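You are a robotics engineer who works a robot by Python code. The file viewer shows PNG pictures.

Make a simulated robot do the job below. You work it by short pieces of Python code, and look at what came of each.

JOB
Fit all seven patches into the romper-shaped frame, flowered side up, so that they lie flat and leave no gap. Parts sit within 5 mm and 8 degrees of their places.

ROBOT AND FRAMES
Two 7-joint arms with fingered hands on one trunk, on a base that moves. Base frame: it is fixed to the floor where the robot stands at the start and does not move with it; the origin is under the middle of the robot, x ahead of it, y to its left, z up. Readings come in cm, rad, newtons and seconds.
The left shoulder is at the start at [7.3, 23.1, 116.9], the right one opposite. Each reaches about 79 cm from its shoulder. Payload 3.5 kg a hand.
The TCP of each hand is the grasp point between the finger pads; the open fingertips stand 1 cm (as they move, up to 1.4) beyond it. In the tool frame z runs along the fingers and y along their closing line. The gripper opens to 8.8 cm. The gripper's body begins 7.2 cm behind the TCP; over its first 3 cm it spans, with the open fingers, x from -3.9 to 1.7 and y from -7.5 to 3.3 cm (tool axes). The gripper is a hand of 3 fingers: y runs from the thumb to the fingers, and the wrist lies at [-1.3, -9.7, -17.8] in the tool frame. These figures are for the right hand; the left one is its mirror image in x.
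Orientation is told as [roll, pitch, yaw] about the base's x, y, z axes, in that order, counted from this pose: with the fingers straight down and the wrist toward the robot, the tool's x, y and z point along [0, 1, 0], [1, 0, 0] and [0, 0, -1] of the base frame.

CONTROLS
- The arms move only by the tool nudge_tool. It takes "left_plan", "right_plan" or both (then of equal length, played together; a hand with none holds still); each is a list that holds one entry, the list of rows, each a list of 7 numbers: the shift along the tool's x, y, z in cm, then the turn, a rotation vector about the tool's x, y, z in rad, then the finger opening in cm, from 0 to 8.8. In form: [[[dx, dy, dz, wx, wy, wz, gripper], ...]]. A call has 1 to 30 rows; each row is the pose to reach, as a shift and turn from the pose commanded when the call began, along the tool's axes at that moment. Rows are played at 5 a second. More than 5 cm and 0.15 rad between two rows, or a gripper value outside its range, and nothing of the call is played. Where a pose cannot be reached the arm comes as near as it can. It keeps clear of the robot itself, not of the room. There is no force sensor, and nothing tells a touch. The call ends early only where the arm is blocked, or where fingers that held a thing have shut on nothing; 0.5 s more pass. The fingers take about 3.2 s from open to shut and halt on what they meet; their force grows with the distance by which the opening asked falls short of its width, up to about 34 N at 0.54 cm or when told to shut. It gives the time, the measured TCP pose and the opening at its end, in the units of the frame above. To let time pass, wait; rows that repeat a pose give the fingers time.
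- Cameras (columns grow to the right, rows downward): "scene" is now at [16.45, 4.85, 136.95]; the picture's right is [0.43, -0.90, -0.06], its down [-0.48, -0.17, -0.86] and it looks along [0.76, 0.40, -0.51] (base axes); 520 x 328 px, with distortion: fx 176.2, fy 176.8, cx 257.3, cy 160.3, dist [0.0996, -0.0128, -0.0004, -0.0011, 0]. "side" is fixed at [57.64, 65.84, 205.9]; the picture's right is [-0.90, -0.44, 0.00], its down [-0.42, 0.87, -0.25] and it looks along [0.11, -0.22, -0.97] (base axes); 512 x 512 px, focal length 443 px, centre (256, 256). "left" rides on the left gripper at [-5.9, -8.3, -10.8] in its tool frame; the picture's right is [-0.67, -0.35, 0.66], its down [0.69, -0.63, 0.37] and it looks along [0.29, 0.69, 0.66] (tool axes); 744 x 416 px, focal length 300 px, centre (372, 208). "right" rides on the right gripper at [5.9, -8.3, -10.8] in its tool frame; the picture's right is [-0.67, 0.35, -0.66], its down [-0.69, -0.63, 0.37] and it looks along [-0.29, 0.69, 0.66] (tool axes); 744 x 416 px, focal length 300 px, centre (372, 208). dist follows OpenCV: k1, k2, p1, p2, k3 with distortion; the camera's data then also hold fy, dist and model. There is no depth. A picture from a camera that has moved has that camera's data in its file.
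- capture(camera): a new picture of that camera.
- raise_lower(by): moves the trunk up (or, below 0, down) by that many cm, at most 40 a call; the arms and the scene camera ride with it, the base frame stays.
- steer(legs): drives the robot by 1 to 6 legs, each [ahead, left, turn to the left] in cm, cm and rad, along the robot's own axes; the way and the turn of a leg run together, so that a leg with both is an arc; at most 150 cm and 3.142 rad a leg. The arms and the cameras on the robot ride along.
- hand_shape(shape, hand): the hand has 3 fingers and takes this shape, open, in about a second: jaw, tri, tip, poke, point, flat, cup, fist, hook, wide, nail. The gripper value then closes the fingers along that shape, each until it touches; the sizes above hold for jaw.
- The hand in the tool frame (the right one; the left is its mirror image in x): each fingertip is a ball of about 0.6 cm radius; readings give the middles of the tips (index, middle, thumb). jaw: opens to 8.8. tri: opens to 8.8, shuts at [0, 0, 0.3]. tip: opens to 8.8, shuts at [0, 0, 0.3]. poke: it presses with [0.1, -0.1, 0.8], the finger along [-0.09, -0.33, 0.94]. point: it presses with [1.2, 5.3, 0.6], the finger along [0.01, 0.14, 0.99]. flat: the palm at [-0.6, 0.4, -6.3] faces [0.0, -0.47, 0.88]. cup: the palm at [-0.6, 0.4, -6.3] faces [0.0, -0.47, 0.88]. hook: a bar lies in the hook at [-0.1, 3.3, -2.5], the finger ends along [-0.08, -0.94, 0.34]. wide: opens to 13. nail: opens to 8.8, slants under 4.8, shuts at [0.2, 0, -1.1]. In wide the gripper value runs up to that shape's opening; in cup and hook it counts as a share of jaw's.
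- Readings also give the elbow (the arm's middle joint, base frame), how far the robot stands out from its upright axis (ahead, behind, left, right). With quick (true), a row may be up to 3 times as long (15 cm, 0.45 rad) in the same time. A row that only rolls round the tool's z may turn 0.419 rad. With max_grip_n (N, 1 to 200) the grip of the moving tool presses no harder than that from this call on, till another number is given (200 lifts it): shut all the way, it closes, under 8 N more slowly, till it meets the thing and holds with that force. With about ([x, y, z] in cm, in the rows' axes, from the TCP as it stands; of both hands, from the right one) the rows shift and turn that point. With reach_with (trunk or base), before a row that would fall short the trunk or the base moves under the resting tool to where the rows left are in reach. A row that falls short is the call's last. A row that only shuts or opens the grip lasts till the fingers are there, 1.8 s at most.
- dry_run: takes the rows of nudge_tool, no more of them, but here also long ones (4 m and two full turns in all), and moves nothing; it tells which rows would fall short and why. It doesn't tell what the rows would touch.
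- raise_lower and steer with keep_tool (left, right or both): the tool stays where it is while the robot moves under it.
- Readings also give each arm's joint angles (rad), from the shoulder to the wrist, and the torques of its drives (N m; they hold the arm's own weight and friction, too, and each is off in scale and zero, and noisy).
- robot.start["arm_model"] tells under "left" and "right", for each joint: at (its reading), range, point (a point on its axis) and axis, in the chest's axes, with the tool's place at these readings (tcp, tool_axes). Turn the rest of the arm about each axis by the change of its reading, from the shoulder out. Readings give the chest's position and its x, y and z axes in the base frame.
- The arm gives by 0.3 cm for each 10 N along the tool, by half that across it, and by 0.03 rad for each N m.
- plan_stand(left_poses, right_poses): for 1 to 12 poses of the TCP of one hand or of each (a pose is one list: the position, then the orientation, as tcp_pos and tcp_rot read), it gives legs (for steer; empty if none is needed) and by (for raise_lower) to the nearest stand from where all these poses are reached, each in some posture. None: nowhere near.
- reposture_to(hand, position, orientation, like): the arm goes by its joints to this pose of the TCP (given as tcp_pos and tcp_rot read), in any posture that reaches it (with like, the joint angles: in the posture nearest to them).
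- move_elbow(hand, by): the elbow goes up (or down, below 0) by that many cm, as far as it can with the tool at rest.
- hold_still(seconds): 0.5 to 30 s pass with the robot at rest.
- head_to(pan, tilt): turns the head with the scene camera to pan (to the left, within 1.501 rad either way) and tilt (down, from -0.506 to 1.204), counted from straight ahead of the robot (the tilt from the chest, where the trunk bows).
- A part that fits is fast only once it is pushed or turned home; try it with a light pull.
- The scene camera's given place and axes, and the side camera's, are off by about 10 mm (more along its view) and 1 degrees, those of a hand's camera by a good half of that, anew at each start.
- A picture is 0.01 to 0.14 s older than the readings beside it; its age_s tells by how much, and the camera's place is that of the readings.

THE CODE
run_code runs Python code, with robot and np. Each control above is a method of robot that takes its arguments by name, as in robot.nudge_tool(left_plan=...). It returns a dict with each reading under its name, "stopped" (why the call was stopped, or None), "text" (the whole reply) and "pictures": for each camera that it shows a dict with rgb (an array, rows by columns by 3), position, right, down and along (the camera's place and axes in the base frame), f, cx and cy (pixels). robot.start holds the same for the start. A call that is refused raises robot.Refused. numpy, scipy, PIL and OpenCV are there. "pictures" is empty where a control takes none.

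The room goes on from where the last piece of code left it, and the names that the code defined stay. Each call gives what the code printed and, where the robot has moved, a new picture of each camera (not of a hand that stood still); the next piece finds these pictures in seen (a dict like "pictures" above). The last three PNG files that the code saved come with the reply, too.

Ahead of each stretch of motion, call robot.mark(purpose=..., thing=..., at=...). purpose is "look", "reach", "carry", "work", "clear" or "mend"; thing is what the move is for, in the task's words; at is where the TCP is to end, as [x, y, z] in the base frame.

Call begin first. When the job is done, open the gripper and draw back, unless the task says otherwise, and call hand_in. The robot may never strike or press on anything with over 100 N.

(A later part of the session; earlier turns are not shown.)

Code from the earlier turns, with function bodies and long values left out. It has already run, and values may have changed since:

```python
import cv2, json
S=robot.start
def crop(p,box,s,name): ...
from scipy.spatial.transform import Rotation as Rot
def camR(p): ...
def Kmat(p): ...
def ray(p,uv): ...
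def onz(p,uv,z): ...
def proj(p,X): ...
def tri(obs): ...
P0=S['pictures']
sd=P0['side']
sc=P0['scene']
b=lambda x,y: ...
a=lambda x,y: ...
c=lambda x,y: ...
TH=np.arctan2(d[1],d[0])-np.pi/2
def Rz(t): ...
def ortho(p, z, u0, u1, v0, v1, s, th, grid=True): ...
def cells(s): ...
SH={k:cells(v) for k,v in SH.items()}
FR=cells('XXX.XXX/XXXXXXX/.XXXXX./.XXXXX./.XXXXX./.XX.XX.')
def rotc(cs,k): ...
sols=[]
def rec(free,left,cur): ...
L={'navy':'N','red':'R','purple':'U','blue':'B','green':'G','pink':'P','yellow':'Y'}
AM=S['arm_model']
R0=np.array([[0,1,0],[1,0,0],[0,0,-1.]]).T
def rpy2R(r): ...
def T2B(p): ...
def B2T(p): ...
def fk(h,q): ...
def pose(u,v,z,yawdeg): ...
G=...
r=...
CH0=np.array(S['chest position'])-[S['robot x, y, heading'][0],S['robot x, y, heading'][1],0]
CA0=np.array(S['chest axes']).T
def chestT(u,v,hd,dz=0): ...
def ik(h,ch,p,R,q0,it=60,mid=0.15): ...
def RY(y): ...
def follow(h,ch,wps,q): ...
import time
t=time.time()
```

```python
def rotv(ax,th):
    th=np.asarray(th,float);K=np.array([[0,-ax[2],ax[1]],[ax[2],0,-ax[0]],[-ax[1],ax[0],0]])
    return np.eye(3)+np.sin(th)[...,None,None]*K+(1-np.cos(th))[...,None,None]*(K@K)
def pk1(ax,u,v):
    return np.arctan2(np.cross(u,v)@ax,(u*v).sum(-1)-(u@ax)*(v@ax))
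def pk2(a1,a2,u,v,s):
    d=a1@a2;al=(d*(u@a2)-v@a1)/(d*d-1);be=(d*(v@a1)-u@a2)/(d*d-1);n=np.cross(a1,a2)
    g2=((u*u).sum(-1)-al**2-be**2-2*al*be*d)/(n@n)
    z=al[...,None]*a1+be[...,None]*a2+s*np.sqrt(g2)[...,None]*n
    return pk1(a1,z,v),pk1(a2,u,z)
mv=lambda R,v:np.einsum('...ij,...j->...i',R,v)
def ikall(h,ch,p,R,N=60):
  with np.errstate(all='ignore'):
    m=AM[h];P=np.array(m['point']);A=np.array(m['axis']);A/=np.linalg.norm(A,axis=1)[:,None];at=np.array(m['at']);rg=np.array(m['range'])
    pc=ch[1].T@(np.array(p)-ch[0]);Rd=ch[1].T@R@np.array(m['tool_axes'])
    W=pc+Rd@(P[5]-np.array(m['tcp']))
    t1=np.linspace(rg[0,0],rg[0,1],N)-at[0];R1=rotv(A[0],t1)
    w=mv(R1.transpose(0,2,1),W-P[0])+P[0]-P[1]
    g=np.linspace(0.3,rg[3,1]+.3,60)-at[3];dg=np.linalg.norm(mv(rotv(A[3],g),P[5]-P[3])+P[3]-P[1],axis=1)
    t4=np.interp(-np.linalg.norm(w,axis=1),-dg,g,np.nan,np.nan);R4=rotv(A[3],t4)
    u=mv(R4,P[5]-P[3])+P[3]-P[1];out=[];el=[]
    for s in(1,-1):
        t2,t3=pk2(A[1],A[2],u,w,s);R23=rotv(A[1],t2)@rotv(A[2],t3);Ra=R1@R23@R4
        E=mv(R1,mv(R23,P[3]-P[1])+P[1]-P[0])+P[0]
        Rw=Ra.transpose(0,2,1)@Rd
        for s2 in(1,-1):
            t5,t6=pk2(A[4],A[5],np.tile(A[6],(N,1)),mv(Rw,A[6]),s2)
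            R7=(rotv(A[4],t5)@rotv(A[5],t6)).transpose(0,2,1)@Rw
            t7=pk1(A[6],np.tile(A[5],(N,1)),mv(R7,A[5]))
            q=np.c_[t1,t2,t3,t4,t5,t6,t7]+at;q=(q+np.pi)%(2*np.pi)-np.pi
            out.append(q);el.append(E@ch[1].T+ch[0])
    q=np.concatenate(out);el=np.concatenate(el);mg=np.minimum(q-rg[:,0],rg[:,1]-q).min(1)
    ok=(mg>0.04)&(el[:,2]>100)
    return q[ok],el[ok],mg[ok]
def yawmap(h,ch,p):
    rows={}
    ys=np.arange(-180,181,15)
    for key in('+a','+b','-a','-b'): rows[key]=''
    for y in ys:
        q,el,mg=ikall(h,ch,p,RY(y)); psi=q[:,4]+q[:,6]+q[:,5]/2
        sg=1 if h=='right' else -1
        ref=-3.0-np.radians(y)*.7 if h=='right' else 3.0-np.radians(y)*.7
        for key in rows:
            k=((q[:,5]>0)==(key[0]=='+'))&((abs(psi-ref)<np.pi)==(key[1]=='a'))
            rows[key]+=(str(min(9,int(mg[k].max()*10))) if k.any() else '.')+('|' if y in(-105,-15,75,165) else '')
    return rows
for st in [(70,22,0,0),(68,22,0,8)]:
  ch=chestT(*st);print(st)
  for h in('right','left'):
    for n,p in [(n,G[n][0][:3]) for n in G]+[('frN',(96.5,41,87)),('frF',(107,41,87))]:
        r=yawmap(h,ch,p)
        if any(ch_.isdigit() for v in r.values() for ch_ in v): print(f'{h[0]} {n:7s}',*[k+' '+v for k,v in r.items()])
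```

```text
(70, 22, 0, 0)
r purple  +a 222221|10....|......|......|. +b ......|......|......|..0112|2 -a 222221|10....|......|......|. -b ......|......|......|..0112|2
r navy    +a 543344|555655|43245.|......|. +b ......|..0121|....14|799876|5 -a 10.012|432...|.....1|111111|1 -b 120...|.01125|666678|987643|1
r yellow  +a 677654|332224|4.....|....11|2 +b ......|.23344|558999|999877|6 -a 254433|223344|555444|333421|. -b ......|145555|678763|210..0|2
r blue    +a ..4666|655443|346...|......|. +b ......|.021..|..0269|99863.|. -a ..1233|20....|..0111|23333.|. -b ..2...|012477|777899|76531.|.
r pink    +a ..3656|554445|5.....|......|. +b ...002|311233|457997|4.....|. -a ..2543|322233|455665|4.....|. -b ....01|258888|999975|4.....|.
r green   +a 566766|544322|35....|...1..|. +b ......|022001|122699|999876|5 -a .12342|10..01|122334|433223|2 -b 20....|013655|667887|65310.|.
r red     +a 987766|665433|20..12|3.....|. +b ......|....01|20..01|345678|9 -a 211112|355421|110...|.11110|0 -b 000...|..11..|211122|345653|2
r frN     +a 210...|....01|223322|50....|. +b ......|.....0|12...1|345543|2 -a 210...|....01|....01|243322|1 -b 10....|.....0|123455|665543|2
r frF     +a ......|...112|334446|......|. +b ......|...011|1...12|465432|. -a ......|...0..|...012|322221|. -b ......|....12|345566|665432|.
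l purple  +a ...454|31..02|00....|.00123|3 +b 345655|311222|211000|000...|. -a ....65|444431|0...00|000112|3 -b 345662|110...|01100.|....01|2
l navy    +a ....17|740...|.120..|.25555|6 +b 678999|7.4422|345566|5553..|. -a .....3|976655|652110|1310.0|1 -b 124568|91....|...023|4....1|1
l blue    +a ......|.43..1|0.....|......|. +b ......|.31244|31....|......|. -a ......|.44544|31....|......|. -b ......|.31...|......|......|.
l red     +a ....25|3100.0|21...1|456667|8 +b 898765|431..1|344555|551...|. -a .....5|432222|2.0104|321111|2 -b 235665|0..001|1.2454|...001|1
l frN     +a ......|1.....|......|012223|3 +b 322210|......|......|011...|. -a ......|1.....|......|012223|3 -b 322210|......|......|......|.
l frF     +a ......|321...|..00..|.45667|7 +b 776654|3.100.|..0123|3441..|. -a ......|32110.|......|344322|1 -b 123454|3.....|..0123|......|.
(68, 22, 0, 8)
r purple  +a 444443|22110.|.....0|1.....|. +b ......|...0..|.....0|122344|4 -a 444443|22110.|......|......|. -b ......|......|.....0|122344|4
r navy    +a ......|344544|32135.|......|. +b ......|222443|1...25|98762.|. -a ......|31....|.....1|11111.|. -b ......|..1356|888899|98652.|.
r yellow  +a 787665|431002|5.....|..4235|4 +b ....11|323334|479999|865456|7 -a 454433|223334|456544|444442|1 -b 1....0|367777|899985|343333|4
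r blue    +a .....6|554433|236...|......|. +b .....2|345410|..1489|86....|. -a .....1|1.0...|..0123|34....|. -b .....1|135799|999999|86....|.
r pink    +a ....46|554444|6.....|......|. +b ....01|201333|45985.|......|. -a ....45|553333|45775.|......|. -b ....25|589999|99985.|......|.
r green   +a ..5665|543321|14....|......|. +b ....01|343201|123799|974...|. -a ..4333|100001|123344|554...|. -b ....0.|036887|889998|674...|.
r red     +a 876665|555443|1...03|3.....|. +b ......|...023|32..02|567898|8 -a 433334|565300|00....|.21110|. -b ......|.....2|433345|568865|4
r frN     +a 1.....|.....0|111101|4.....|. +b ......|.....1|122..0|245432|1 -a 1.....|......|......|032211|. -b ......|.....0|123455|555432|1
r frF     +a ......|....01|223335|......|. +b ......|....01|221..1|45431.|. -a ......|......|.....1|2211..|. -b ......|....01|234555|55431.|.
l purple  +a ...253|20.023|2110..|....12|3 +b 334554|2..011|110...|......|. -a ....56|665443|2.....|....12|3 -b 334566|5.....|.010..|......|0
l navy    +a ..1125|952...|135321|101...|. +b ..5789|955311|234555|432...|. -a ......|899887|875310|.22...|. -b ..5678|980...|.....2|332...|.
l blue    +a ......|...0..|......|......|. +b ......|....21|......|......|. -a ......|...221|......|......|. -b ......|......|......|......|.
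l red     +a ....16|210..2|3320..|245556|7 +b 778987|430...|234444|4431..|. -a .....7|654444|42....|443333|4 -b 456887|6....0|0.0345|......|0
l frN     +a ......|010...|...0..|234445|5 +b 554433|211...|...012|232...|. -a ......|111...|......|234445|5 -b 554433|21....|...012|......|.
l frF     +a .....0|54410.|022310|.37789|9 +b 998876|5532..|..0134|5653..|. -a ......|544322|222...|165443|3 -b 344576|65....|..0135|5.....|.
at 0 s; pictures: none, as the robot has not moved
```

```python
def best(h,ch,x):
    q,el,mg=ikall(h,ch,x[:3],RY(x[3]),50)
    psi=q[:,4]+q[:,6]+q[:,5]/2;ref=-3.0-np.radians(x[3])*.7
    k=(q[:,5]>0.3)&(abs(psi-ref)<np.pi)&(el[:,2]>108)&(q[:,2]<0)
    if not k.any(): return 0,None
    i=np.argmax(np.where(k,mg,-1));return mg[i],q[i]
K={'pinkP':(126,-20,87,0),'pinkQ':(96.5,43,87,-180),'blueP':(126,5,87,-15),'blueQ':(101.5,38,87,-180),'redP':(105,21,87,-5),'greenP':(121,-9,87,3),'greenQ':(100.5,44.5,87,-90),'greenP2':(122.5,-9,87,-87),'yelP':(113,-26.5,87,-78),'yelQ':(105.5,40.5,87,0),'navP':(118,24,87,5),'navQ':(108,35,87,0),'purP':(94,7,87,0),'purQ':(107,46.5,87,0),'purP2':(94,7,87,-90),'purQ2':(107,46.5,87,-90)}
print(list(K));res=[]
for u in(58,62,66,70,74):
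  for v in(20,25,30,35,40):
    for hd in(-.3,-.15,0,.15,.3):
      for dz in(0,):
        ch=chestT(u,v,hd,dz);m=np.array([best('right',ch,x)[0] for x in K.values()]);res.append((np.minimum(m,.3).sum()+m.min(),(u,v,hd,dz),m))
res.sort(key=lambda r:-r[0])
for r in res[:12]:print(r[1],r[2].round(2))
ch=chestT(*res[0][1])
for n,x in K.items():print(n,best('right',ch,x))
```

```text
['pinkP', 'pinkQ', 'blueP', 'blueQ', 'redP', 'greenP', 'greenQ', 'greenP2', 'yelP', 'yelQ', 'navP', 'navQ', 'purP', 'purQ', 'purP2', 'purQ2']
(62, 20, 0.15, 0) [0.34 0.23 0.48 0.4  0.33 0.46 0.   0.58 0.43 0.48 0.47 0.55 0.   0.29 0.23 0.  ]
(66, 20, 0.15, 0) [0.56 0.31 0.39 0.48 0.29 0.34 0.   0.54 0.33 0.43 0.41 0.55 0.   0.28 0.13 0.  ]
(62, 20, 0.3, 0) [0.4  0.53 0.39 0.69 0.26 0.43 0.   0.53 0.37 0.58 0.38 0.51 0.   0.46 0.1  0.  ]
(58, 30, 0.3, 0) [0.   0.88 0.51 1.   0.   0.4  0.54 0.61 0.63 0.44 0.32 0.36 0.   0.49 0.04 0.34]
(58, 40, 0, 0) [0.   0.75 0.64 0.83 0.06 0.   0.48 0.37 0.68 0.4  0.5  0.33 0.06 0.51 0.23 0.29]
(58, 30, 0.15, 0) [0.   0.64 0.58 0.75 0.14 0.35 0.3  0.57 0.6  0.49 0.43 0.43 0.   0.54 0.16 0.  ]
(58, 20, 0.3, 0) [0.12 0.47 0.48 0.61 0.26 0.56 0.   0.6  0.46 0.53 0.44 0.48 0.   0.49 0.21 0.  ]
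(58, 25, 0.3, 0) [0.   0.7  0.5  0.83 0.17 0.69 0.3  0.57 0.52 0.5  0.37 0.43 0.   0.59 0.11 0.  ]
(66, 25, 0.3, 0) [0.14 0.72 0.26 0.89 0.05 0.49 0.34 0.48 0.52 0.53 0.22 0.43 0.   0.56 0.   0.19]
(66, 20, 0.3, 0) [0.6  0.55 0.29 0.72 0.17 0.33 0.05 0.53 0.46 0.54 0.33 0.48 0.   0.44 0.   0.  ]
(62, 30, 0.3, 0) [0.   0.89 0.38 1.02 0.   0.6  0.54 0.53 0.56 0.42 0.21 0.32 0.   0.52 0.   0.43]
(58, 25, 0.15, 0) [0.   0.42 0.59 0.54 0.27 0.6  0.   0.63 0.53 0.56 0.48 0.49 0.   0.46 0.23 0.  ]
pinkP (np.float64(0.34458436320672137), array([ 1.706,  1.397, -2.221,  1.373, -1.558,  0.319, -2.657]))
pinkQ (np.float64(0.23152108045104264), array([ 1.706, -0.17 , -1.509,  0.613, -1.493,  1.904,  0.573]))
blueP (np.float64(0.4790880740099168), array([ 1.79 ,  0.946, -2.041,  1.57 , -2.383,  1.023, -1.645]))
blueQ (np.float64(0.3974986842481752), array([ 1.706, -0.004, -1.603,  0.708, -1.421,  1.913,  0.479]))
redP (np.float64(0.3286722934602557), array([ 2.126,  0.489, -2.179,  2.125, -2.534,  1.299, -0.969]))
greenP (np.float64(0.4643111155917201), array([ 1.538,  1.467, -1.845,  1.796, -2.398,  0.69 , -2.088]))
greenQ (0, None)
greenP2 (np.float64(0.5787541515282124), array([ 1.706,  0.995, -1.987,  1.364, -2.238,  1.73 , -1.26 ]))
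yelP (np.float64(0.42708151217108536), array([ 1.706,  1.574, -2.139,  1.768, -2.435,  1.418, -1.307]))
yelQ (np.float64(0.47553407396581543), array([ 1.958,  0.074, -1.835,  1.431, -2.387,  1.471, -1.481]))
navP (np.float64(0.4745740621819734), array([ 1.958,  0.558, -2.091,  1.646, -2.377,  1.003, -1.491]))
navQ (np.float64(0.549819083550823), array([ 2.042,  0.211, -1.985,  1.604, -2.313,  1.292, -1.335]))
purP (0, None)
purQ (np.float64(0.2851953102875382), array([ 1.79 , -0.11 , -1.618,  1.032, -2.577,  1.606, -1.806]))
purP2 (np.float64(0.2252229743107086), array([ 2.211,  0.488, -2.307,  2.288, -1.673,  1.284,  0.009]))
purQ2 (0, None)
at 0 s; pictures: none, as the robot has not moved
```

```python
def chestT2(u,v,hd,dz):
    bow=0.1438*(1-dz/23*0.5)
    return np.array([u,v,dz])+Rz(hd)@CH0, Rz(hd)@Rot.from_euler('y',bow).as_matrix()
K.update(greenQ2=(100.5,43,87,-180),purP3=(94,7,87,-180),purQ3=(107,46.5,87,-180),redQ=(96.5,38,87,-180))
res=[]
for u in(56,60,64,68):
  for v in(16,20,24,28):
    for hd in(0,.1,.2,.3):
      for dz in(0,5,10):
        ch=chestT2(u,v,hd,dz);m={n:min(best('right',ch,x)[0],best('right',ch,np.array(x)+[0,0,5,0])[0]) for n,x in K.items()}
        s=np.array([min(m['pinkP'],m['pinkQ']),min(m['blueP'],m['blueQ']),min(m['redP'],m['redQ']),max(min(m['greenP'],m['greenQ']),min(m['greenP2'],m['greenQ2'])),min(m['yelP'],m['yelQ']),min(m['navP'],m['navQ']),max(min(m['purP'],m['purQ']),min(m['purP2'],m['purQ2']),min(m['purP3'],m['purQ3']))])
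        res.append((np.minimum(s,.3).sum()+2*s.min(),(u,v,hd,dz),s,m))
res.sort(key=lambda r:-r[0])
for r in res[:14]:print(r[1],r[2].round(2))
print({k:round(float(v),2) for k,v in res[0][3].items()})
for r in [r for r in res if r[1][3]==0][:5]:print(r[1],r[2].round(2))
```

```text
(64, 20, 0.2, 0) [0.33 0.39 0.24 0.29 0.35 0.39 0.  ]
(64, 16, 0.3, 0) [0.35 0.38 0.27 0.21 0.29 0.41 0.  ]
(68, 16, 0.3, 0) [0.38 0.28 0.2  0.35 0.34 0.38 0.  ]
(64, 20, 0.3, 0) [0.32 0.34 0.16 0.51 0.34 0.33 0.  ]
(68, 20, 0.2, 0) [0.4  0.3  0.16 0.37 0.26 0.35 0.  ]
(60, 20, 0.3, 0) [0.15 0.45 0.26 0.41 0.39 0.39 0.  ]
(64, 20, 0.3, 5) [0.47 0.26 0.18 0.42 0.33 0.25 0.  ]
(68, 20, 0.2, 5) [0.33 0.22 0.21 0.28 0.26 0.27 0.  ]
(68, 24, 0.1, 5) [0.35 0.26 0.15 0.31 0.32 0.24 0.  ]
(68, 20, 0.1, 0) [0.24 0.36 0.23 0.17 0.31 0.41 0.  ]
(68, 24, 0.1, 0) [0.21 0.34 0.12 0.39 0.33 0.33 0.  ]
(68, 20, 0.3, 0) [0.49 0.24 0.08 0.47 0.4  0.29 0.  ]
(68, 16, 0.3, 5) [0.3  0.2  0.25 0.24 0.2  0.31 0.  ]
(68, 24, 0, 0) [0.17 0.41 0.2  0.22 0.37 0.39 0.  ]
{'pinkP': 0.33, 'pinkQ': 0.37, 'blueP': 0.39, 'blueQ': 0.54, 'redP': 0.24, 'greenP': 0.38, 'greenQ': 0.0, 'greenP2': 0.55, 'yelP': 0.35, 'yelQ': 0.49, 'navP': 0.39, 'navQ': 0.5, 'purP': 0.0, 'purQ': 0.35, 'purP2': 0.08, 'purQ2': 0.0, 'greenQ2': 0.29, 'purP3': 0.25, 'purQ3': 0.0, 'redQ': 0.58}
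(64, 20, 0.2, 0) [0.33 0.39 0.24 0.29 0.35 0.39 0.  ]
(64, 16, 0.3, 0) [0.35 0.38 0.27 0.21 0.29 0.41 0.  ]
(68, 16, 0.3, 0) [0.38 0.28 0.2  0.35 0.34 0.38 0.  ]
(64, 20, 0.3, 0) [0.32 0.34 0.16 0.51 0.34 0.33 0.  ]
(68, 20, 0.2, 0) [0.4  0.3  0.16 0.37 0.26 0.35 0.  ]
at 0 s; pictures: none, as the robot has not moved
```

```python
for st in [(52,14,.1,0),(48,12,.1,0),(48,10,.2,0),(45,10,.2,0),(45,12,.1,0),(50,8,0,0),(46,6,.2,0)]:
    ch=chestT(*st);print(st,best('right',ch,(94,7,87,0)),best('right',ch,(94,7,97,0))[0])
for st in [(64,20,.2,0),(66,21,.2,0),(66,20,.22,0),(65,22,.2,0)]:
    ch=chestT(*st);print(st,{n:round(float(min(best('right',ch,x)[0],best('right',ch,np.array(x)+[0,0,5,0])[0])),2) for n,x in K.items()})
# average a few still pictures for later
def avgcap(cam,n=4):
    ps=[robot.capture(camera=cam)['pictures'][cam] for _ in range(n)]
    p=dict(ps[0]);p['rgb']=np.mean([x['rgb'].astype(float) for x in ps],0).round().astype(np.uint8);p['sd']=float(np.std(ps[0]['rgb'].astype(float)-ps[-1]['rgb']));return p
SD0=avgcap('side',6);print(SD0['sd'])
```

```text
(52, 14, 0.1, 0) (np.float64(0.0877851520488293), array([ 2.211,  0.586, -2.401,  2.305, -2.775,  1.145, -0.814])) 0.12348969971883994
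(48, 12, 0.1, 0) (np.float64(0.20127026997674058), array([ 2.126,  0.637, -2.293,  2.145, -2.661,  1.116, -1.03 ])) 0.2892939900413114
(48, 10, 0.2, 0) (np.float64(0.1896935331401255), array([ 2.126,  0.679, -2.318,  2.194, -2.673,  1.174, -0.98 ])) 0.23776398618883787
(45, 10, 0.2, 0) (np.float64(0.22422642953697425), array([ 2.126,  0.688, -2.341,  2.097, -2.614,  1.073, -1.025])) 0.33570489541432336
(45, 12, 0.1, 0) (np.float64(0.2501909285163775), array([ 2.126,  0.636, -2.315,  2.042, -2.593,  1.014, -1.073])) 0.3896898718048125
(50, 8, 0, 0) (np.float64(0.3260268131697499), array([ 2.211,  0.375, -2.24 ,  2.028, -2.506,  1.047, -0.979])) 0.4038388491654472
(46, 6, 0.2, 0) (np.float64(0.2944473134817778), array([ 2.126,  0.581, -2.271,  2.041, -2.531,  1.117, -1.039])) 0.39311988585559776
(64, 20, 0.2, 0) {'pinkP': 0.34, 'pinkQ': 0.37, 'blueP': 0.39, 'blueQ': 0.54, 'redP': 0.24, 'greenP': 0.38, 'greenQ': 0.0, 'greenP2': 0.55, 'yelP': 0.35, 'yelQ': 0.49, 'navP': 0.39, 'navQ': 0.5, 'purP': 0.0, 'purQ': 0.35, 'purP2': 0.08, 'purQ2': 0.0, 'greenQ2': 0.29, 'purP3': 0.25, 'purQ3': 0.0, 'redQ': 0.58}
(66, 21, 0.2, 0) {'pinkP': 0.34, 'pinkQ': 0.43, 'blueP': 0.35, 'blueQ': 0.6, 'redP': 0.17, 'greenP': 0.36, 'greenQ': 0.0, 'greenP2': 0.52, 'yelP': 0.32, 'yelQ': 0.51, 'navP': 0.37, 'navQ': 0.52, 'purP': 0.0, 'purQ': 0.36, 'purP2': 0.0, 'purQ2': 0.0, 'greenQ2': 0.4, 'purP3': 0.17, 'purQ3': 0.0, 'redQ': 0.62}
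(66, 20, 0.22, 0) {'pinkP': 0.4, 'pinkQ': 0.42, 'blueP': 0.35, 'blueQ': 0.59, 'redP': 0.18, 'greenP': 0.33, 'greenQ': 0.0, 'greenP2': 0.51, 'yelP': 0.3, 'yelQ': 0.5, 'navP': 0.37, 'navQ': 0.52, 'purP': 0.0, 'purQ': 0.37, 'purP2': 0.0, 'purQ2': 0.0, 'greenQ2': 0.38, 'purP3': 0.16, 'purQ3': 0.0, 'redQ': 0.61}
(65, 22, 0.2, 0) {'pinkP': 0.24, 'pinkQ': 0.47, 'blueP': 0.37, 'blueQ': 0.63, 'redP': 0.16, 'greenP': 0.41, 'greenQ': 0.0, 'greenP2': 0.53, 'yelP': 0.34, 'yelQ': 0.51, 'navP': 0.35, 'navQ': 0.5, 'purP': 0.0, 'purQ': 0.4, 'purP2': 0.0, 'purQ2': 0.0, 'greenQ2': 0.43, 'purP3': 0.19, 'purQ3': 0.0, 'redQ': 0.65}
1.101303863072936
at 0 s; pictures: none, as the robot has not moved
```

```python
ST=S
def upd(r):
    global ST
    ST=r
    if r.get('stopped'): print('STOPPED',r['stopped'])
    return r
def tcp(r=None,h='right'):
    r=r or ST
    return B2T(r[h+'_tcp_pos']),Rz(-TH)@rpy2R(r[h+'_tcp_rot'])
def eul(R): return np.degrees(Rot.from_matrix(R@R0.T).as_euler('xyz'))
def show(r=None):
    r=r or ST;p,R=tcp(r);b_=r['robot x, y, heading']
    print('t',r['clock'],'tcp',p.round(2),eul(R).round(2),'w',r['right_width'],'q',r['right_joint angles'],'base',B2T([b_[0],b_[1],0])[:2].round(2),round(b_[2]-TH,3),'chest',r['chest position'],'\n  tips',r['right_fingertips'],'tq',r['right_joint torques'])
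def legto(u,v,hd):
    x,y,h=ST['robot x, y, heading'];d=(T2B([u,v,0])-[x,y,0])@Rz(h);th=hd+TH-h
    V=np.array([[np.sin(th),np.cos(th)-1],[1-np.cos(th),np.sin(th)]])/th if abs(th)>1e-5 else np.eye(2)
    rel=(np.array(ST['right_tcp_pos'])-[x,y,0])@Rz(h)
    return [float(k) for k in np.linalg.solve(V,d[:2])]+[float(th)], (T2B([u,v,0])+Rz(hd+TH)@rel).round(1).tolist()
lg,at=legto(46,9,.1);print(lg,at)
robot.mark(purpose='reach',thing='purple patch',at=at)
upd(robot.steer(legs=[lg]));show()
robot.mark(purpose='look',thing='patches and romper-shaped frame',at=ST['right_tcp_pos'])
upd(robot.head_to(pan=0.0,tilt=0.8));show();print(ST['text'])
```

```text
[44.871952361401334, 15.960712522506984, 0.47993241160928235] [69.9, 41.3, 103.8]
t 3.3 tcp [ 80.28  11.99 103.59] [-0.11  0.29  5.39] w 8.79 q [2.183, 0.712, -1.522, 2.363, -2.349, 1.785, -1.543] base [46.28  9.39] 0.094 chest [40.58, 26.66, 114.72] 
  tips [[0.57, 4.93, 0.15], [-0.91, 4.97, 0.34], [0.05, -5.01, 0.02]] tq [10.96, 4.45, 3.53, -1.09, -0.42, -0.02, -0.07]
t 4.6 tcp [ 80.13  12.   103.68] [-0.11  0.17  5.39] w 8.79 q [2.185, 0.712, -1.522, 2.365, -2.349, 1.785, -1.543] base [46.27  9.39] 0.094 chest [40.46, 26.44, 114.74] 
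  tips [[0.57, 4.93, 0.15], [-0.91, 4.97, 0.34], [0.05, -5.01, 0.02]] tq [10.36, 4.21, 3.49, -1.24, -0.43, -0.17, -0.05]
clock: 4.6
left_tcp_pos: [31.22, 84.6, 111.39]
left_tcp_rot: [-0.002, 0.001, 0.475]
left_width: 8.79
left_shape: jaw
left_fingertips: [[-0.54, 4.92, 0.18], [1.01, 5.12, 0.4], [0.01, -5.07, 0.15]]
left_joint angles: [2.154, 0.855, 1.529, 2.011, 0.538, 2.464, -0.199]
left_joint torques: [8.32, -1.85, -5.2, -1.64, 0.13, 0.29, -0.03]
left_elbow: [48.5, 71.89, 132.21]
right_tcp_pos: [69.97, 40.86, 103.68]
right_tcp_rot: [-0.002, 0.003, 0.474]
right_width: 8.79
right_shape: jaw
right_fingertips: [[0.57, 4.93, 0.15], [-0.91, 4.97, 0.34], [0.05, -5.01, 0.02]]
right_joint angles: [2.185, 0.712, -1.522, 2.365, -2.349, 1.785, -1.543]
right_joint torques: [10.36, 4.21, 3.49, -1.24, -0.43, -0.17, -0.05]
right_elbow: [81.14, 16.42, 132.1]
trunk travel left (down, up): [-22.4, 23.0]
robot x, y, heading: [39.49, 25.88, 0.474]
stands out: [40.9, 24.6, 62.7, 34.1]
chest position: [40.46, 26.44, 114.74]
chest axes: [[0.8804, 0.452, -0.1434], [-0.4569, 0.8895, -0.0014], [0.1269, 0.0668, 0.9897]]
head pan, tilt: [-0.002, 0.799]
at 5 s; pictures: scene, right, left, side
```

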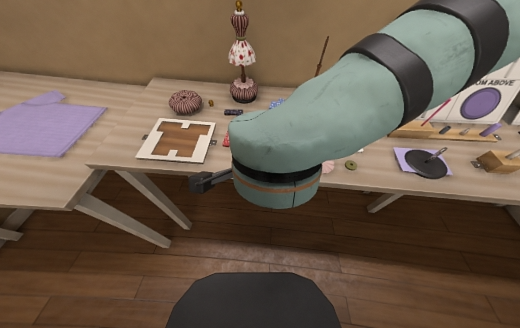

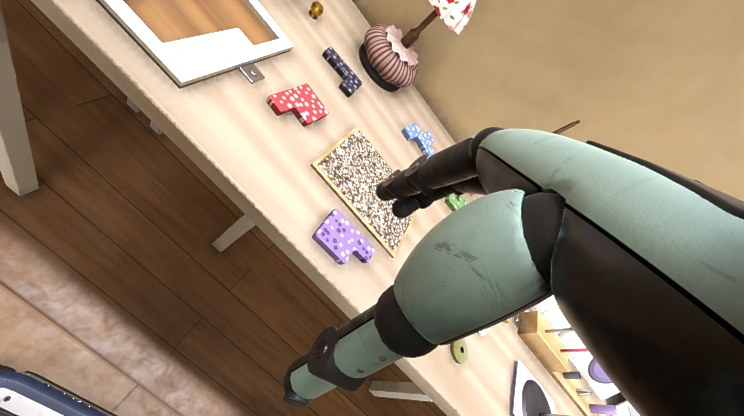

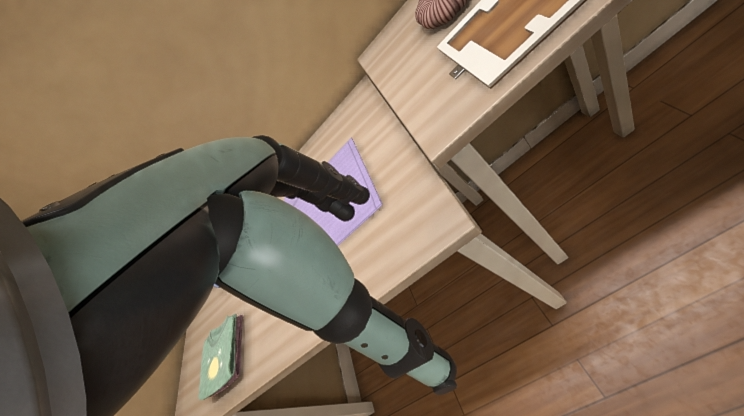

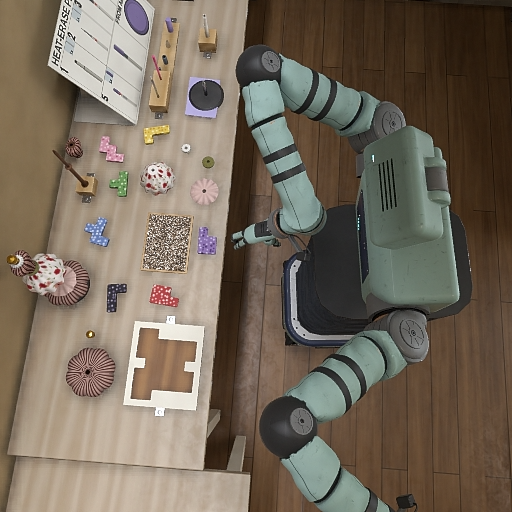

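```python
VIEWS={}
def toT(p):
    p=dict(p)
    for k in('position','right','down','along'):p[k]=B2T(p[k])
    return p
def snap(name,cams=('right','side','scene'),n=2):
    v={'st':ST}
    for c_ in cams: v[c_]=toT(avgcap(c_,n))
    VIEWS[name]=v;return v
r=robot.capture(camera='right');print(r['text'],list(r))
v=snap('A0',('right','side','scene','left'))
p,R=tcp();print((v['right']['position']-p)@R,R.T@camR(v['right']))
p,R=tcp(S);print((toT(P0['right'])['position']-p)@R,R.T@camR(toT(P0['right'])))
crop(v['right'],(60,0,380,140),4.5,'a.png')
crop(v['right'],(290,110,480,280),6,'b.png')
crop(v['right'],(270,320,380,416),8,'c.png')
```

```text
taken ['stopped', 'text', 'taken', 'pictures']
[  5.85   -8.237 -11.017] [[-0.669 -0.686 -0.285]
 [ 0.35  -0.63   0.694]
 [-0.656  0.364  0.661]]
[  5.9    -8.342 -10.735] [[-0.67  -0.686 -0.284]
 [ 0.349 -0.629  0.695]
 [-0.655  0.366  0.661]]
at 5 s; pictures: a.png, b.png, c.png
```

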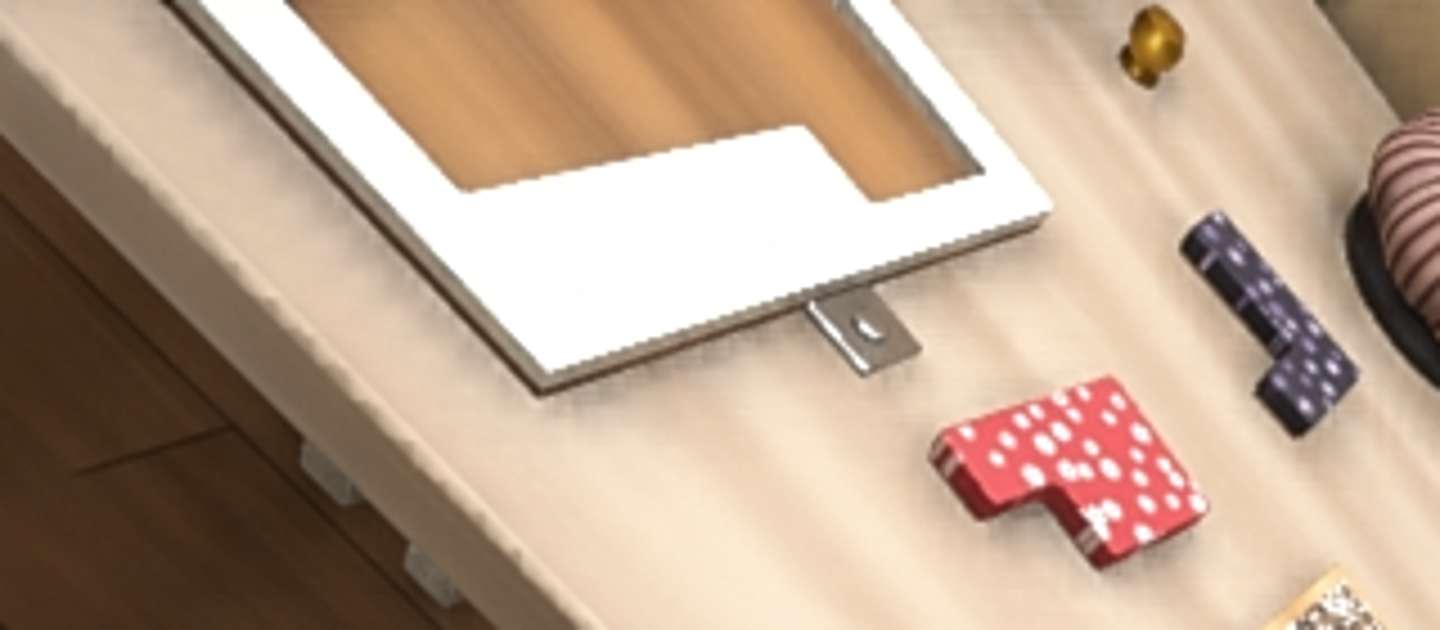

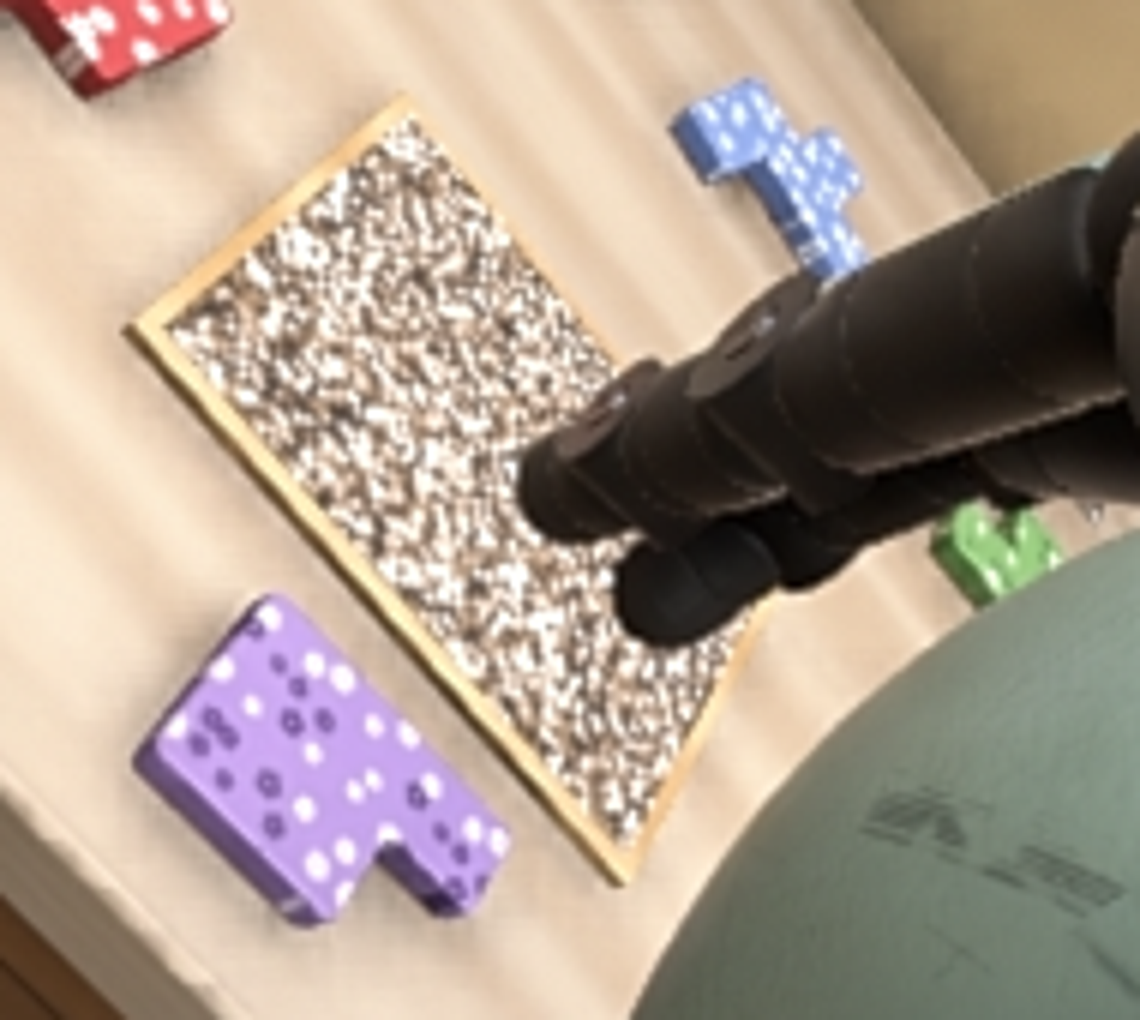

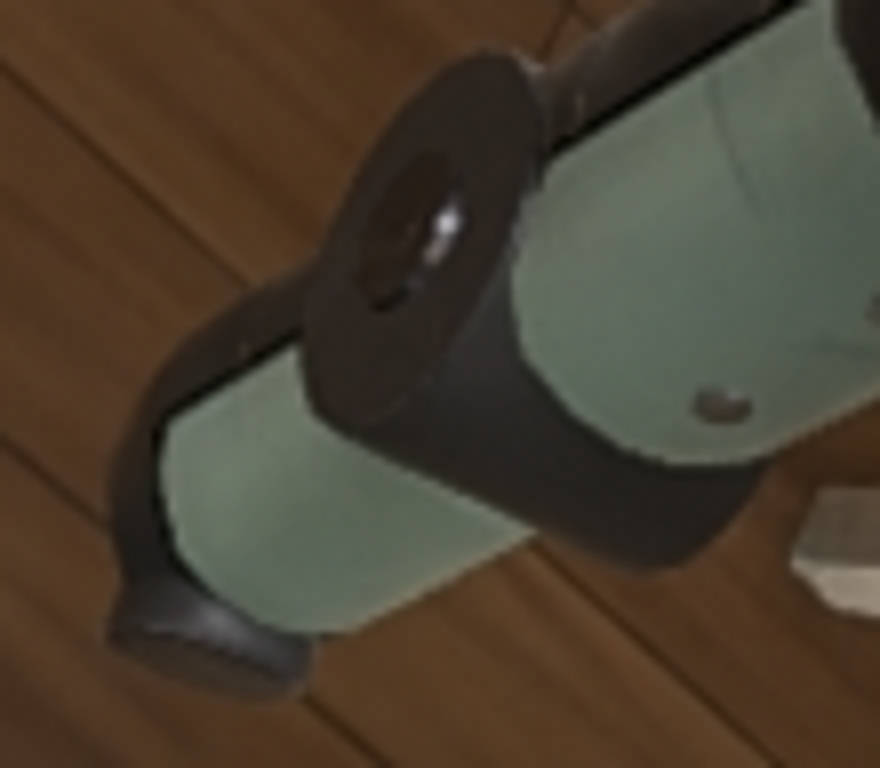

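```python
v=VIEWS['A0'];rc=v['right'];sdT=toT(SD0)
ra=lambda x,y:(60+x/4.5,y/4.5); rb=lambda x,y:(290+x/6,110+y/6)
for n,u,w in [('fr far right',b(450,366),ra(1053,208)),('near right',b(868,397),ra(548,373)),('tray nl',b(763,80),rb(130,322)),('tray nr',a(802,635),rb(627,880)),('tray fl',b(481,62),rb(405,90)),('pur nl',a(933,865),rb(155,745)),('pur fl',a(826,858),rb(280,590))]:
    print(n,*tri([(sdT,u),(rc,w)]))
def height(p,top,bot,z):
    X=onz(p,bot,z)[0];hs=np.linspace(0,40,4001);e=np.linalg.norm(proj(p,X+hs[:,None]*[0,0,1])-top,axis=1);return X,hs[e.argmin()],e.min()
print(height(rc,ra(548,373),ra(541,399),86),height(rc,ra(548,373),ra(543,389),86.3),height(rc,rb(155,745),rb(131,765),86),height(rc,ra(1117,556),ra(1100,570),86))
p,R=tcp();print(proj(rc,p+np.array(ST['right_fingertips'])@R.T),rb(572,487),rb(668,594),(270+235/8,320+520/8))
scT=v['scene']
for n,u,w in[('dress',(13,259),c(410,72)),('rod',(52,150),c(642,127)),('cone',a(557,360),c(686,316)),('cushion',b(167,672),c(255,308)),('torso',a(68,206),c(718,246))]: print(n,*tri([(sdT,u),(toT(sc),w)]))
```

```text
fr far right [110.224  30.739  88.07 ] [array([1.5, 3.4]), array([6.8, 3.6])]
near right [91.615 30.494 88.362] [array([2. , 2.4]), array([10. ,  2.7])]
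tray nl [98.247 16.834 87.389] [array([0.7, 3.3]), array([6.7, 3.7])]
tray nr [98.877 -0.136 86.527] [array([-1. ,  2.8]), array([4. , 4.7])]
tray fl [111.244  16.933  87.262] [array([0.4, 3.4]), array([5.1, 3.4])]
pur nl [91.238 10.761 87.469] [array([0. , 2.7]), array([5.4, 3.8])]
pur fl [96.172 10.856 87.463] [array([-0. ,  2.9]), array([5.3, 3.8])]
(array([92.077, 31.752, 86.   ]), np.float64(0.89), np.float64(0.5863518544437736)) (array([92.087, 31.794, 86.3  ]), np.float64(0.55), np.float64(0.22693322842338942)) (array([91.382, 11.309, 86.   ]), np.float64(0.96), np.float64(0.9153573488308937)) (array([102.655,  22.062,  86.   ]), np.float64(0.87), np.float64(0.6318912851997014))
[[385.571 198.086]
 [399.317 215.46 ]
 [312.368 367.815]] (385.3333333333333, 191.16666666666669) (401.3333333333333, 209.0) (299.375, 385.0)
dress [129.349  22.171 116.871] [array([0.9, 3.5]), array([ 1.1, -0.6])]
rod [129.944  -6.113 109.337] [array([0.6, 4.6]), array([ 1.5, -1. ])]
cone [110.058 -10.386  92.879] [array([0.4, 3.2]), array([ 1.4, -0.8])]
cushion [119.652  44.271  90.742] [array([1.1, 2.8]), array([ 1.2, -0.4])]
torso [134.298 -16.72   91.854] [array([0.5, 4.1]), array([ 1.5, -0.9])]
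at 5 s; pictures: none, as the robot has not moved
```

```python
from scipy.spatial.transform import Slerp
from scipy.ndimage import gaussian_filter1d
CMD=dict(p=np.array([80.2,12.0,103.72]),R=Rz(0.094)@R0,w=8.8)
LOG=[]
def curyaw(ref):
    y=eul(CMD['R'])[2];return y
CMD['yaw']=np.degrees(0.094)
def mkpath(wps,step=4.0,astep=0.135,sm=1.2,ease=True):
    # wps: (u,v,z,yaw,w); rounded polyline, eased ends
    Wp=np.array([[*CMD['p'],CMD['yaw'],CMD['w']]]+[list(x) for x in wps],float)
    def cost(d): return np.maximum(np.linalg.norm(d[:,:3],axis=1)/step,abs(np.radians(d[:,3]))/astep)+1e-7
    s=np.r_[0,np.cumsum(cost(np.diff(Wp,axis=0)))];ss=np.linspace(0,s[-1],600)
    D=np.c_[[np.interp(ss,s,Wp[:,i]) for i in range(5)]].T
    if len(wps)>1:
        E=np.r_[2*D[0]-D[:0:-1],D,2*D[-1]-D[-2::-1]];D=gaussian_filter1d(E,min(150,sm/step/(ss[1])),axis=0)[599:1199]
    s=np.r_[0,np.cumsum(cost(np.diff(D,axis=0)))];n=1
    while True:
        k=np.arange(n);vv=np.minimum(1,np.minimum(k+1,n-k)*.34) if ease else np.ones(n)
        if vv.sum()>=s[-1]:break
        n+=1
    t=np.cumsum(vv)/vv.sum()*s[-1]
    return np.c_[[np.interp(t,s,D[:,i]) for i in range(5)]].T
TILT=np.eye(3)
def torows(path):
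    return [[*map(float,(x[:3]-CMD['p'])@CMD['R']),*map(float,Rot.from_matrix(CMD['R'].T@RY(x[3])@TILT).as_rotvec()),float(np.clip(x[4],0,8.8))] for x in path]
def dry(wps,**k):
    pa=mkpath(wps,**k);r=robot.dry_run(right_plan=[torows(pa)]);print(len(pa),'rows:',r['text']);return r
def play(pa,**kw):
    r=upd(robot.nudge_tool(right_plan=[torows(pa)],**kw));x=pa[-1]
    CMD.update(p=x[:3].copy(),R=RY(x[3])@TILT,yaw=x[3],w=x[4])
    p,R=tcp();LOG.append((dict(CMD),p,R));show();print('  cmd',x,'err',(p-x[:3]).round(2),np.degrees(Rot.from_matrix(R@CMD['R'].T).as_rotvec()).round(2))
    return r
def go(wps,kw={},**k): return play(mkpath(wps,**k),**kw)
w=[(94.2,7.3,92,0,6.6)]
r=dry(w);print({k:v for k,v in r.items() if k!='text'})
robot.mark(purpose='reach',thing='purple patch',at=T2B([94.2,7.3,87.3]).round(1).tolist())
r=go(w);print(r['text'])
v=snap('A1')
```

```text
7 rows: every row is in reach
right fingertips at the last pose, as now bent (base frame): [[89.0, 43.8, 91.8], [89.6, 42.5, 91.7], [80.0, 39.6, 91.9]]
{'stopped': None, 'every row is in reach': '', 'right fingertips at the last pose, as now bent (base frame)': [[89.0, 43.8, 91.8], [89.6, 42.5, 91.7], [80.0, 39.6, 91.9]], 'pictures': {}}
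t 7.1 tcp [94.03  7.15 91.97] [-0.17  0.17 -0.17] w 5.99 q [1.876, 0.796, -1.799, 2.075, -2.627, 1.487, -1.599] base [46.27  9.39] 0.094 chest [40.49, 26.41, 114.74] 
  tips [[0.57, 3.52, 0.44], [-0.88, 3.54, 0.28], [0.0, -2.92, 0.27]] tq [13.0, 3.89, 4.0, -0.6, -0.39, -0.21, -0.14]
  cmd [94.2  7.3 92.   0.   6.6] err [-0.17 -0.15 -0.03] [-0.17  0.17 -0.17]
clock: 7.1
left_tcp_pos: [31.21, 84.58, 111.4]
left_tcp_rot: [-0.002, 0.001, 0.475]
left_width: 8.79
left_shape: jaw
left_fingertips: [[-0.54, 4.92, 0.18], [1.01, 5.12, 0.4], [0.01, -5.07, 0.15]]
left_joint angles: [2.155, 0.857, 1.529, 2.009, 0.538, 2.464, -0.201]
left_joint torques: [7.76, -1.75, -5.33, -2.0, 0.16, 0.28, -0.01]
left_elbow: [48.71, 71.79, 132.36]
right_tcp_pos: [84.67, 41.51, 91.97]
right_tcp_rot: [-0.003, 0.003, 0.377]
right_width: 5.99
right_shape: jaw
right_fingertips: [[0.57, 3.52, 0.44], [-0.88, 3.54, 0.28], [0.0, -2.92, 0.27]]
right_joint angles: [1.876, 0.796, -1.799, 2.075, -2.627, 1.487, -1.599]
right_joint torques: [13.0, 3.89, 4.0, -0.6, -0.39, -0.21, -0.14]
right_elbow: [85.41, 12.99, 123.62]
right joints allow a turn about the tool's z of: [5.411, -1.047]
trunk travel left (down, up): [-22.4, 23.0]
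robot x, y, heading: [39.49, 25.88, 0.474]
stands out: [53.5, 24.6, 62.7, 39.0]
chest position: [40.49, 26.41, 114.74]
chest axes: [[0.8804, 0.452, -0.1436], [-0.4569, 0.8895, -0.0011], [0.1272, 0.0666, 0.9896]]
head pan, tilt: [-0.002, 0.799]
at 7 s; pictures: scene, right, side
```

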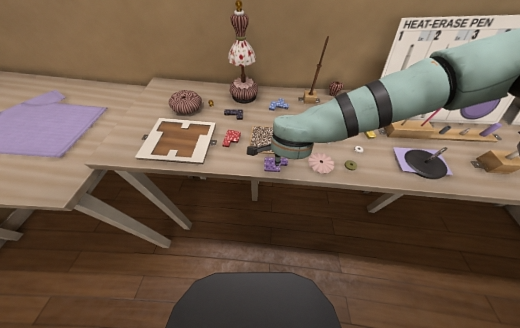

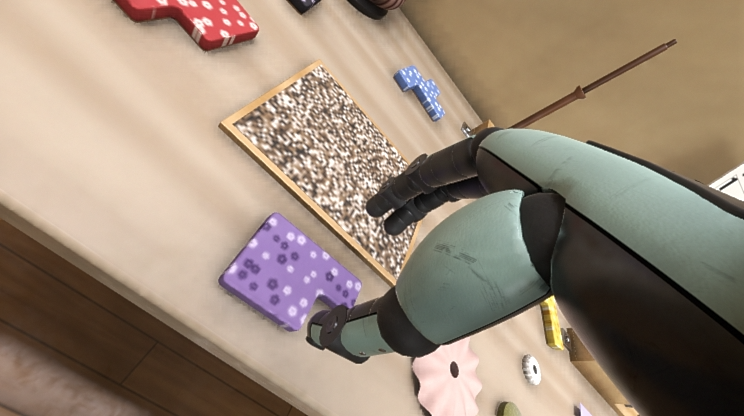

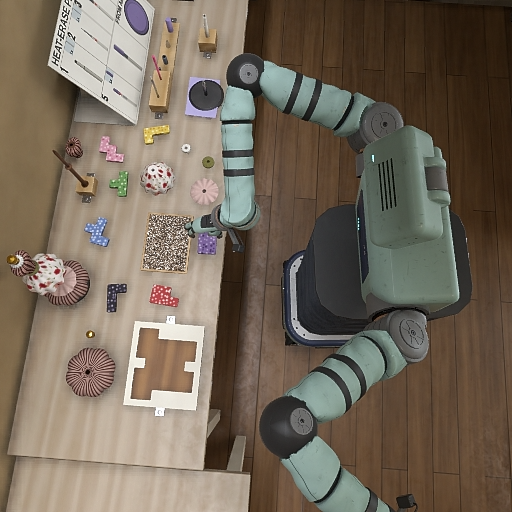

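```python
v=VIEWS['A1'];rc=v['right'];p,R=tcp();print((rc['position']-p)@R,(rc['position']-CMD['p'])@CMD['R'],(toT(r['pictures']['right'])['position']-p)@R if r['pictures'] else None,(toT(seen['right'])['position']-p)@R)
print(proj(rc,p+np.array(ST['right_fingertips'])@R.T))
crop(rc,(210,190,410,370),6,'a.png')
crop(rc,(100,0,460,150),4,'b.png')
crop(rc,(350,150,450,250),10,'c.png')
print(robot.dry_run(right_plan=[[[0,0,0,0,0,0,6.6]]])['text'], T2B(p)+np.array(ST['right_fingertips'])@(Rz(TH)@R).T)
```

```text
[  5.847  -8.255 -10.873] [  5.754  -8.379 -10.85 ] None [  5.847  -8.255 -10.873]
[[376.201 213.971]
 [394.68  229.698]
 [336.264 319.103]]
every row is in reach
right fingertips at the last pose, as now bent (base frame): [[87.9, 43.3, 91.6], [88.4, 42.0, 91.7], [81.5, 40.2, 91.7]] [[87.732 43.334 91.518]
 [88.285 41.994 91.682]
 [81.955 40.434 91.709]]
at 7 s; pictures: scene, side, a.png, b.png, c.png
```

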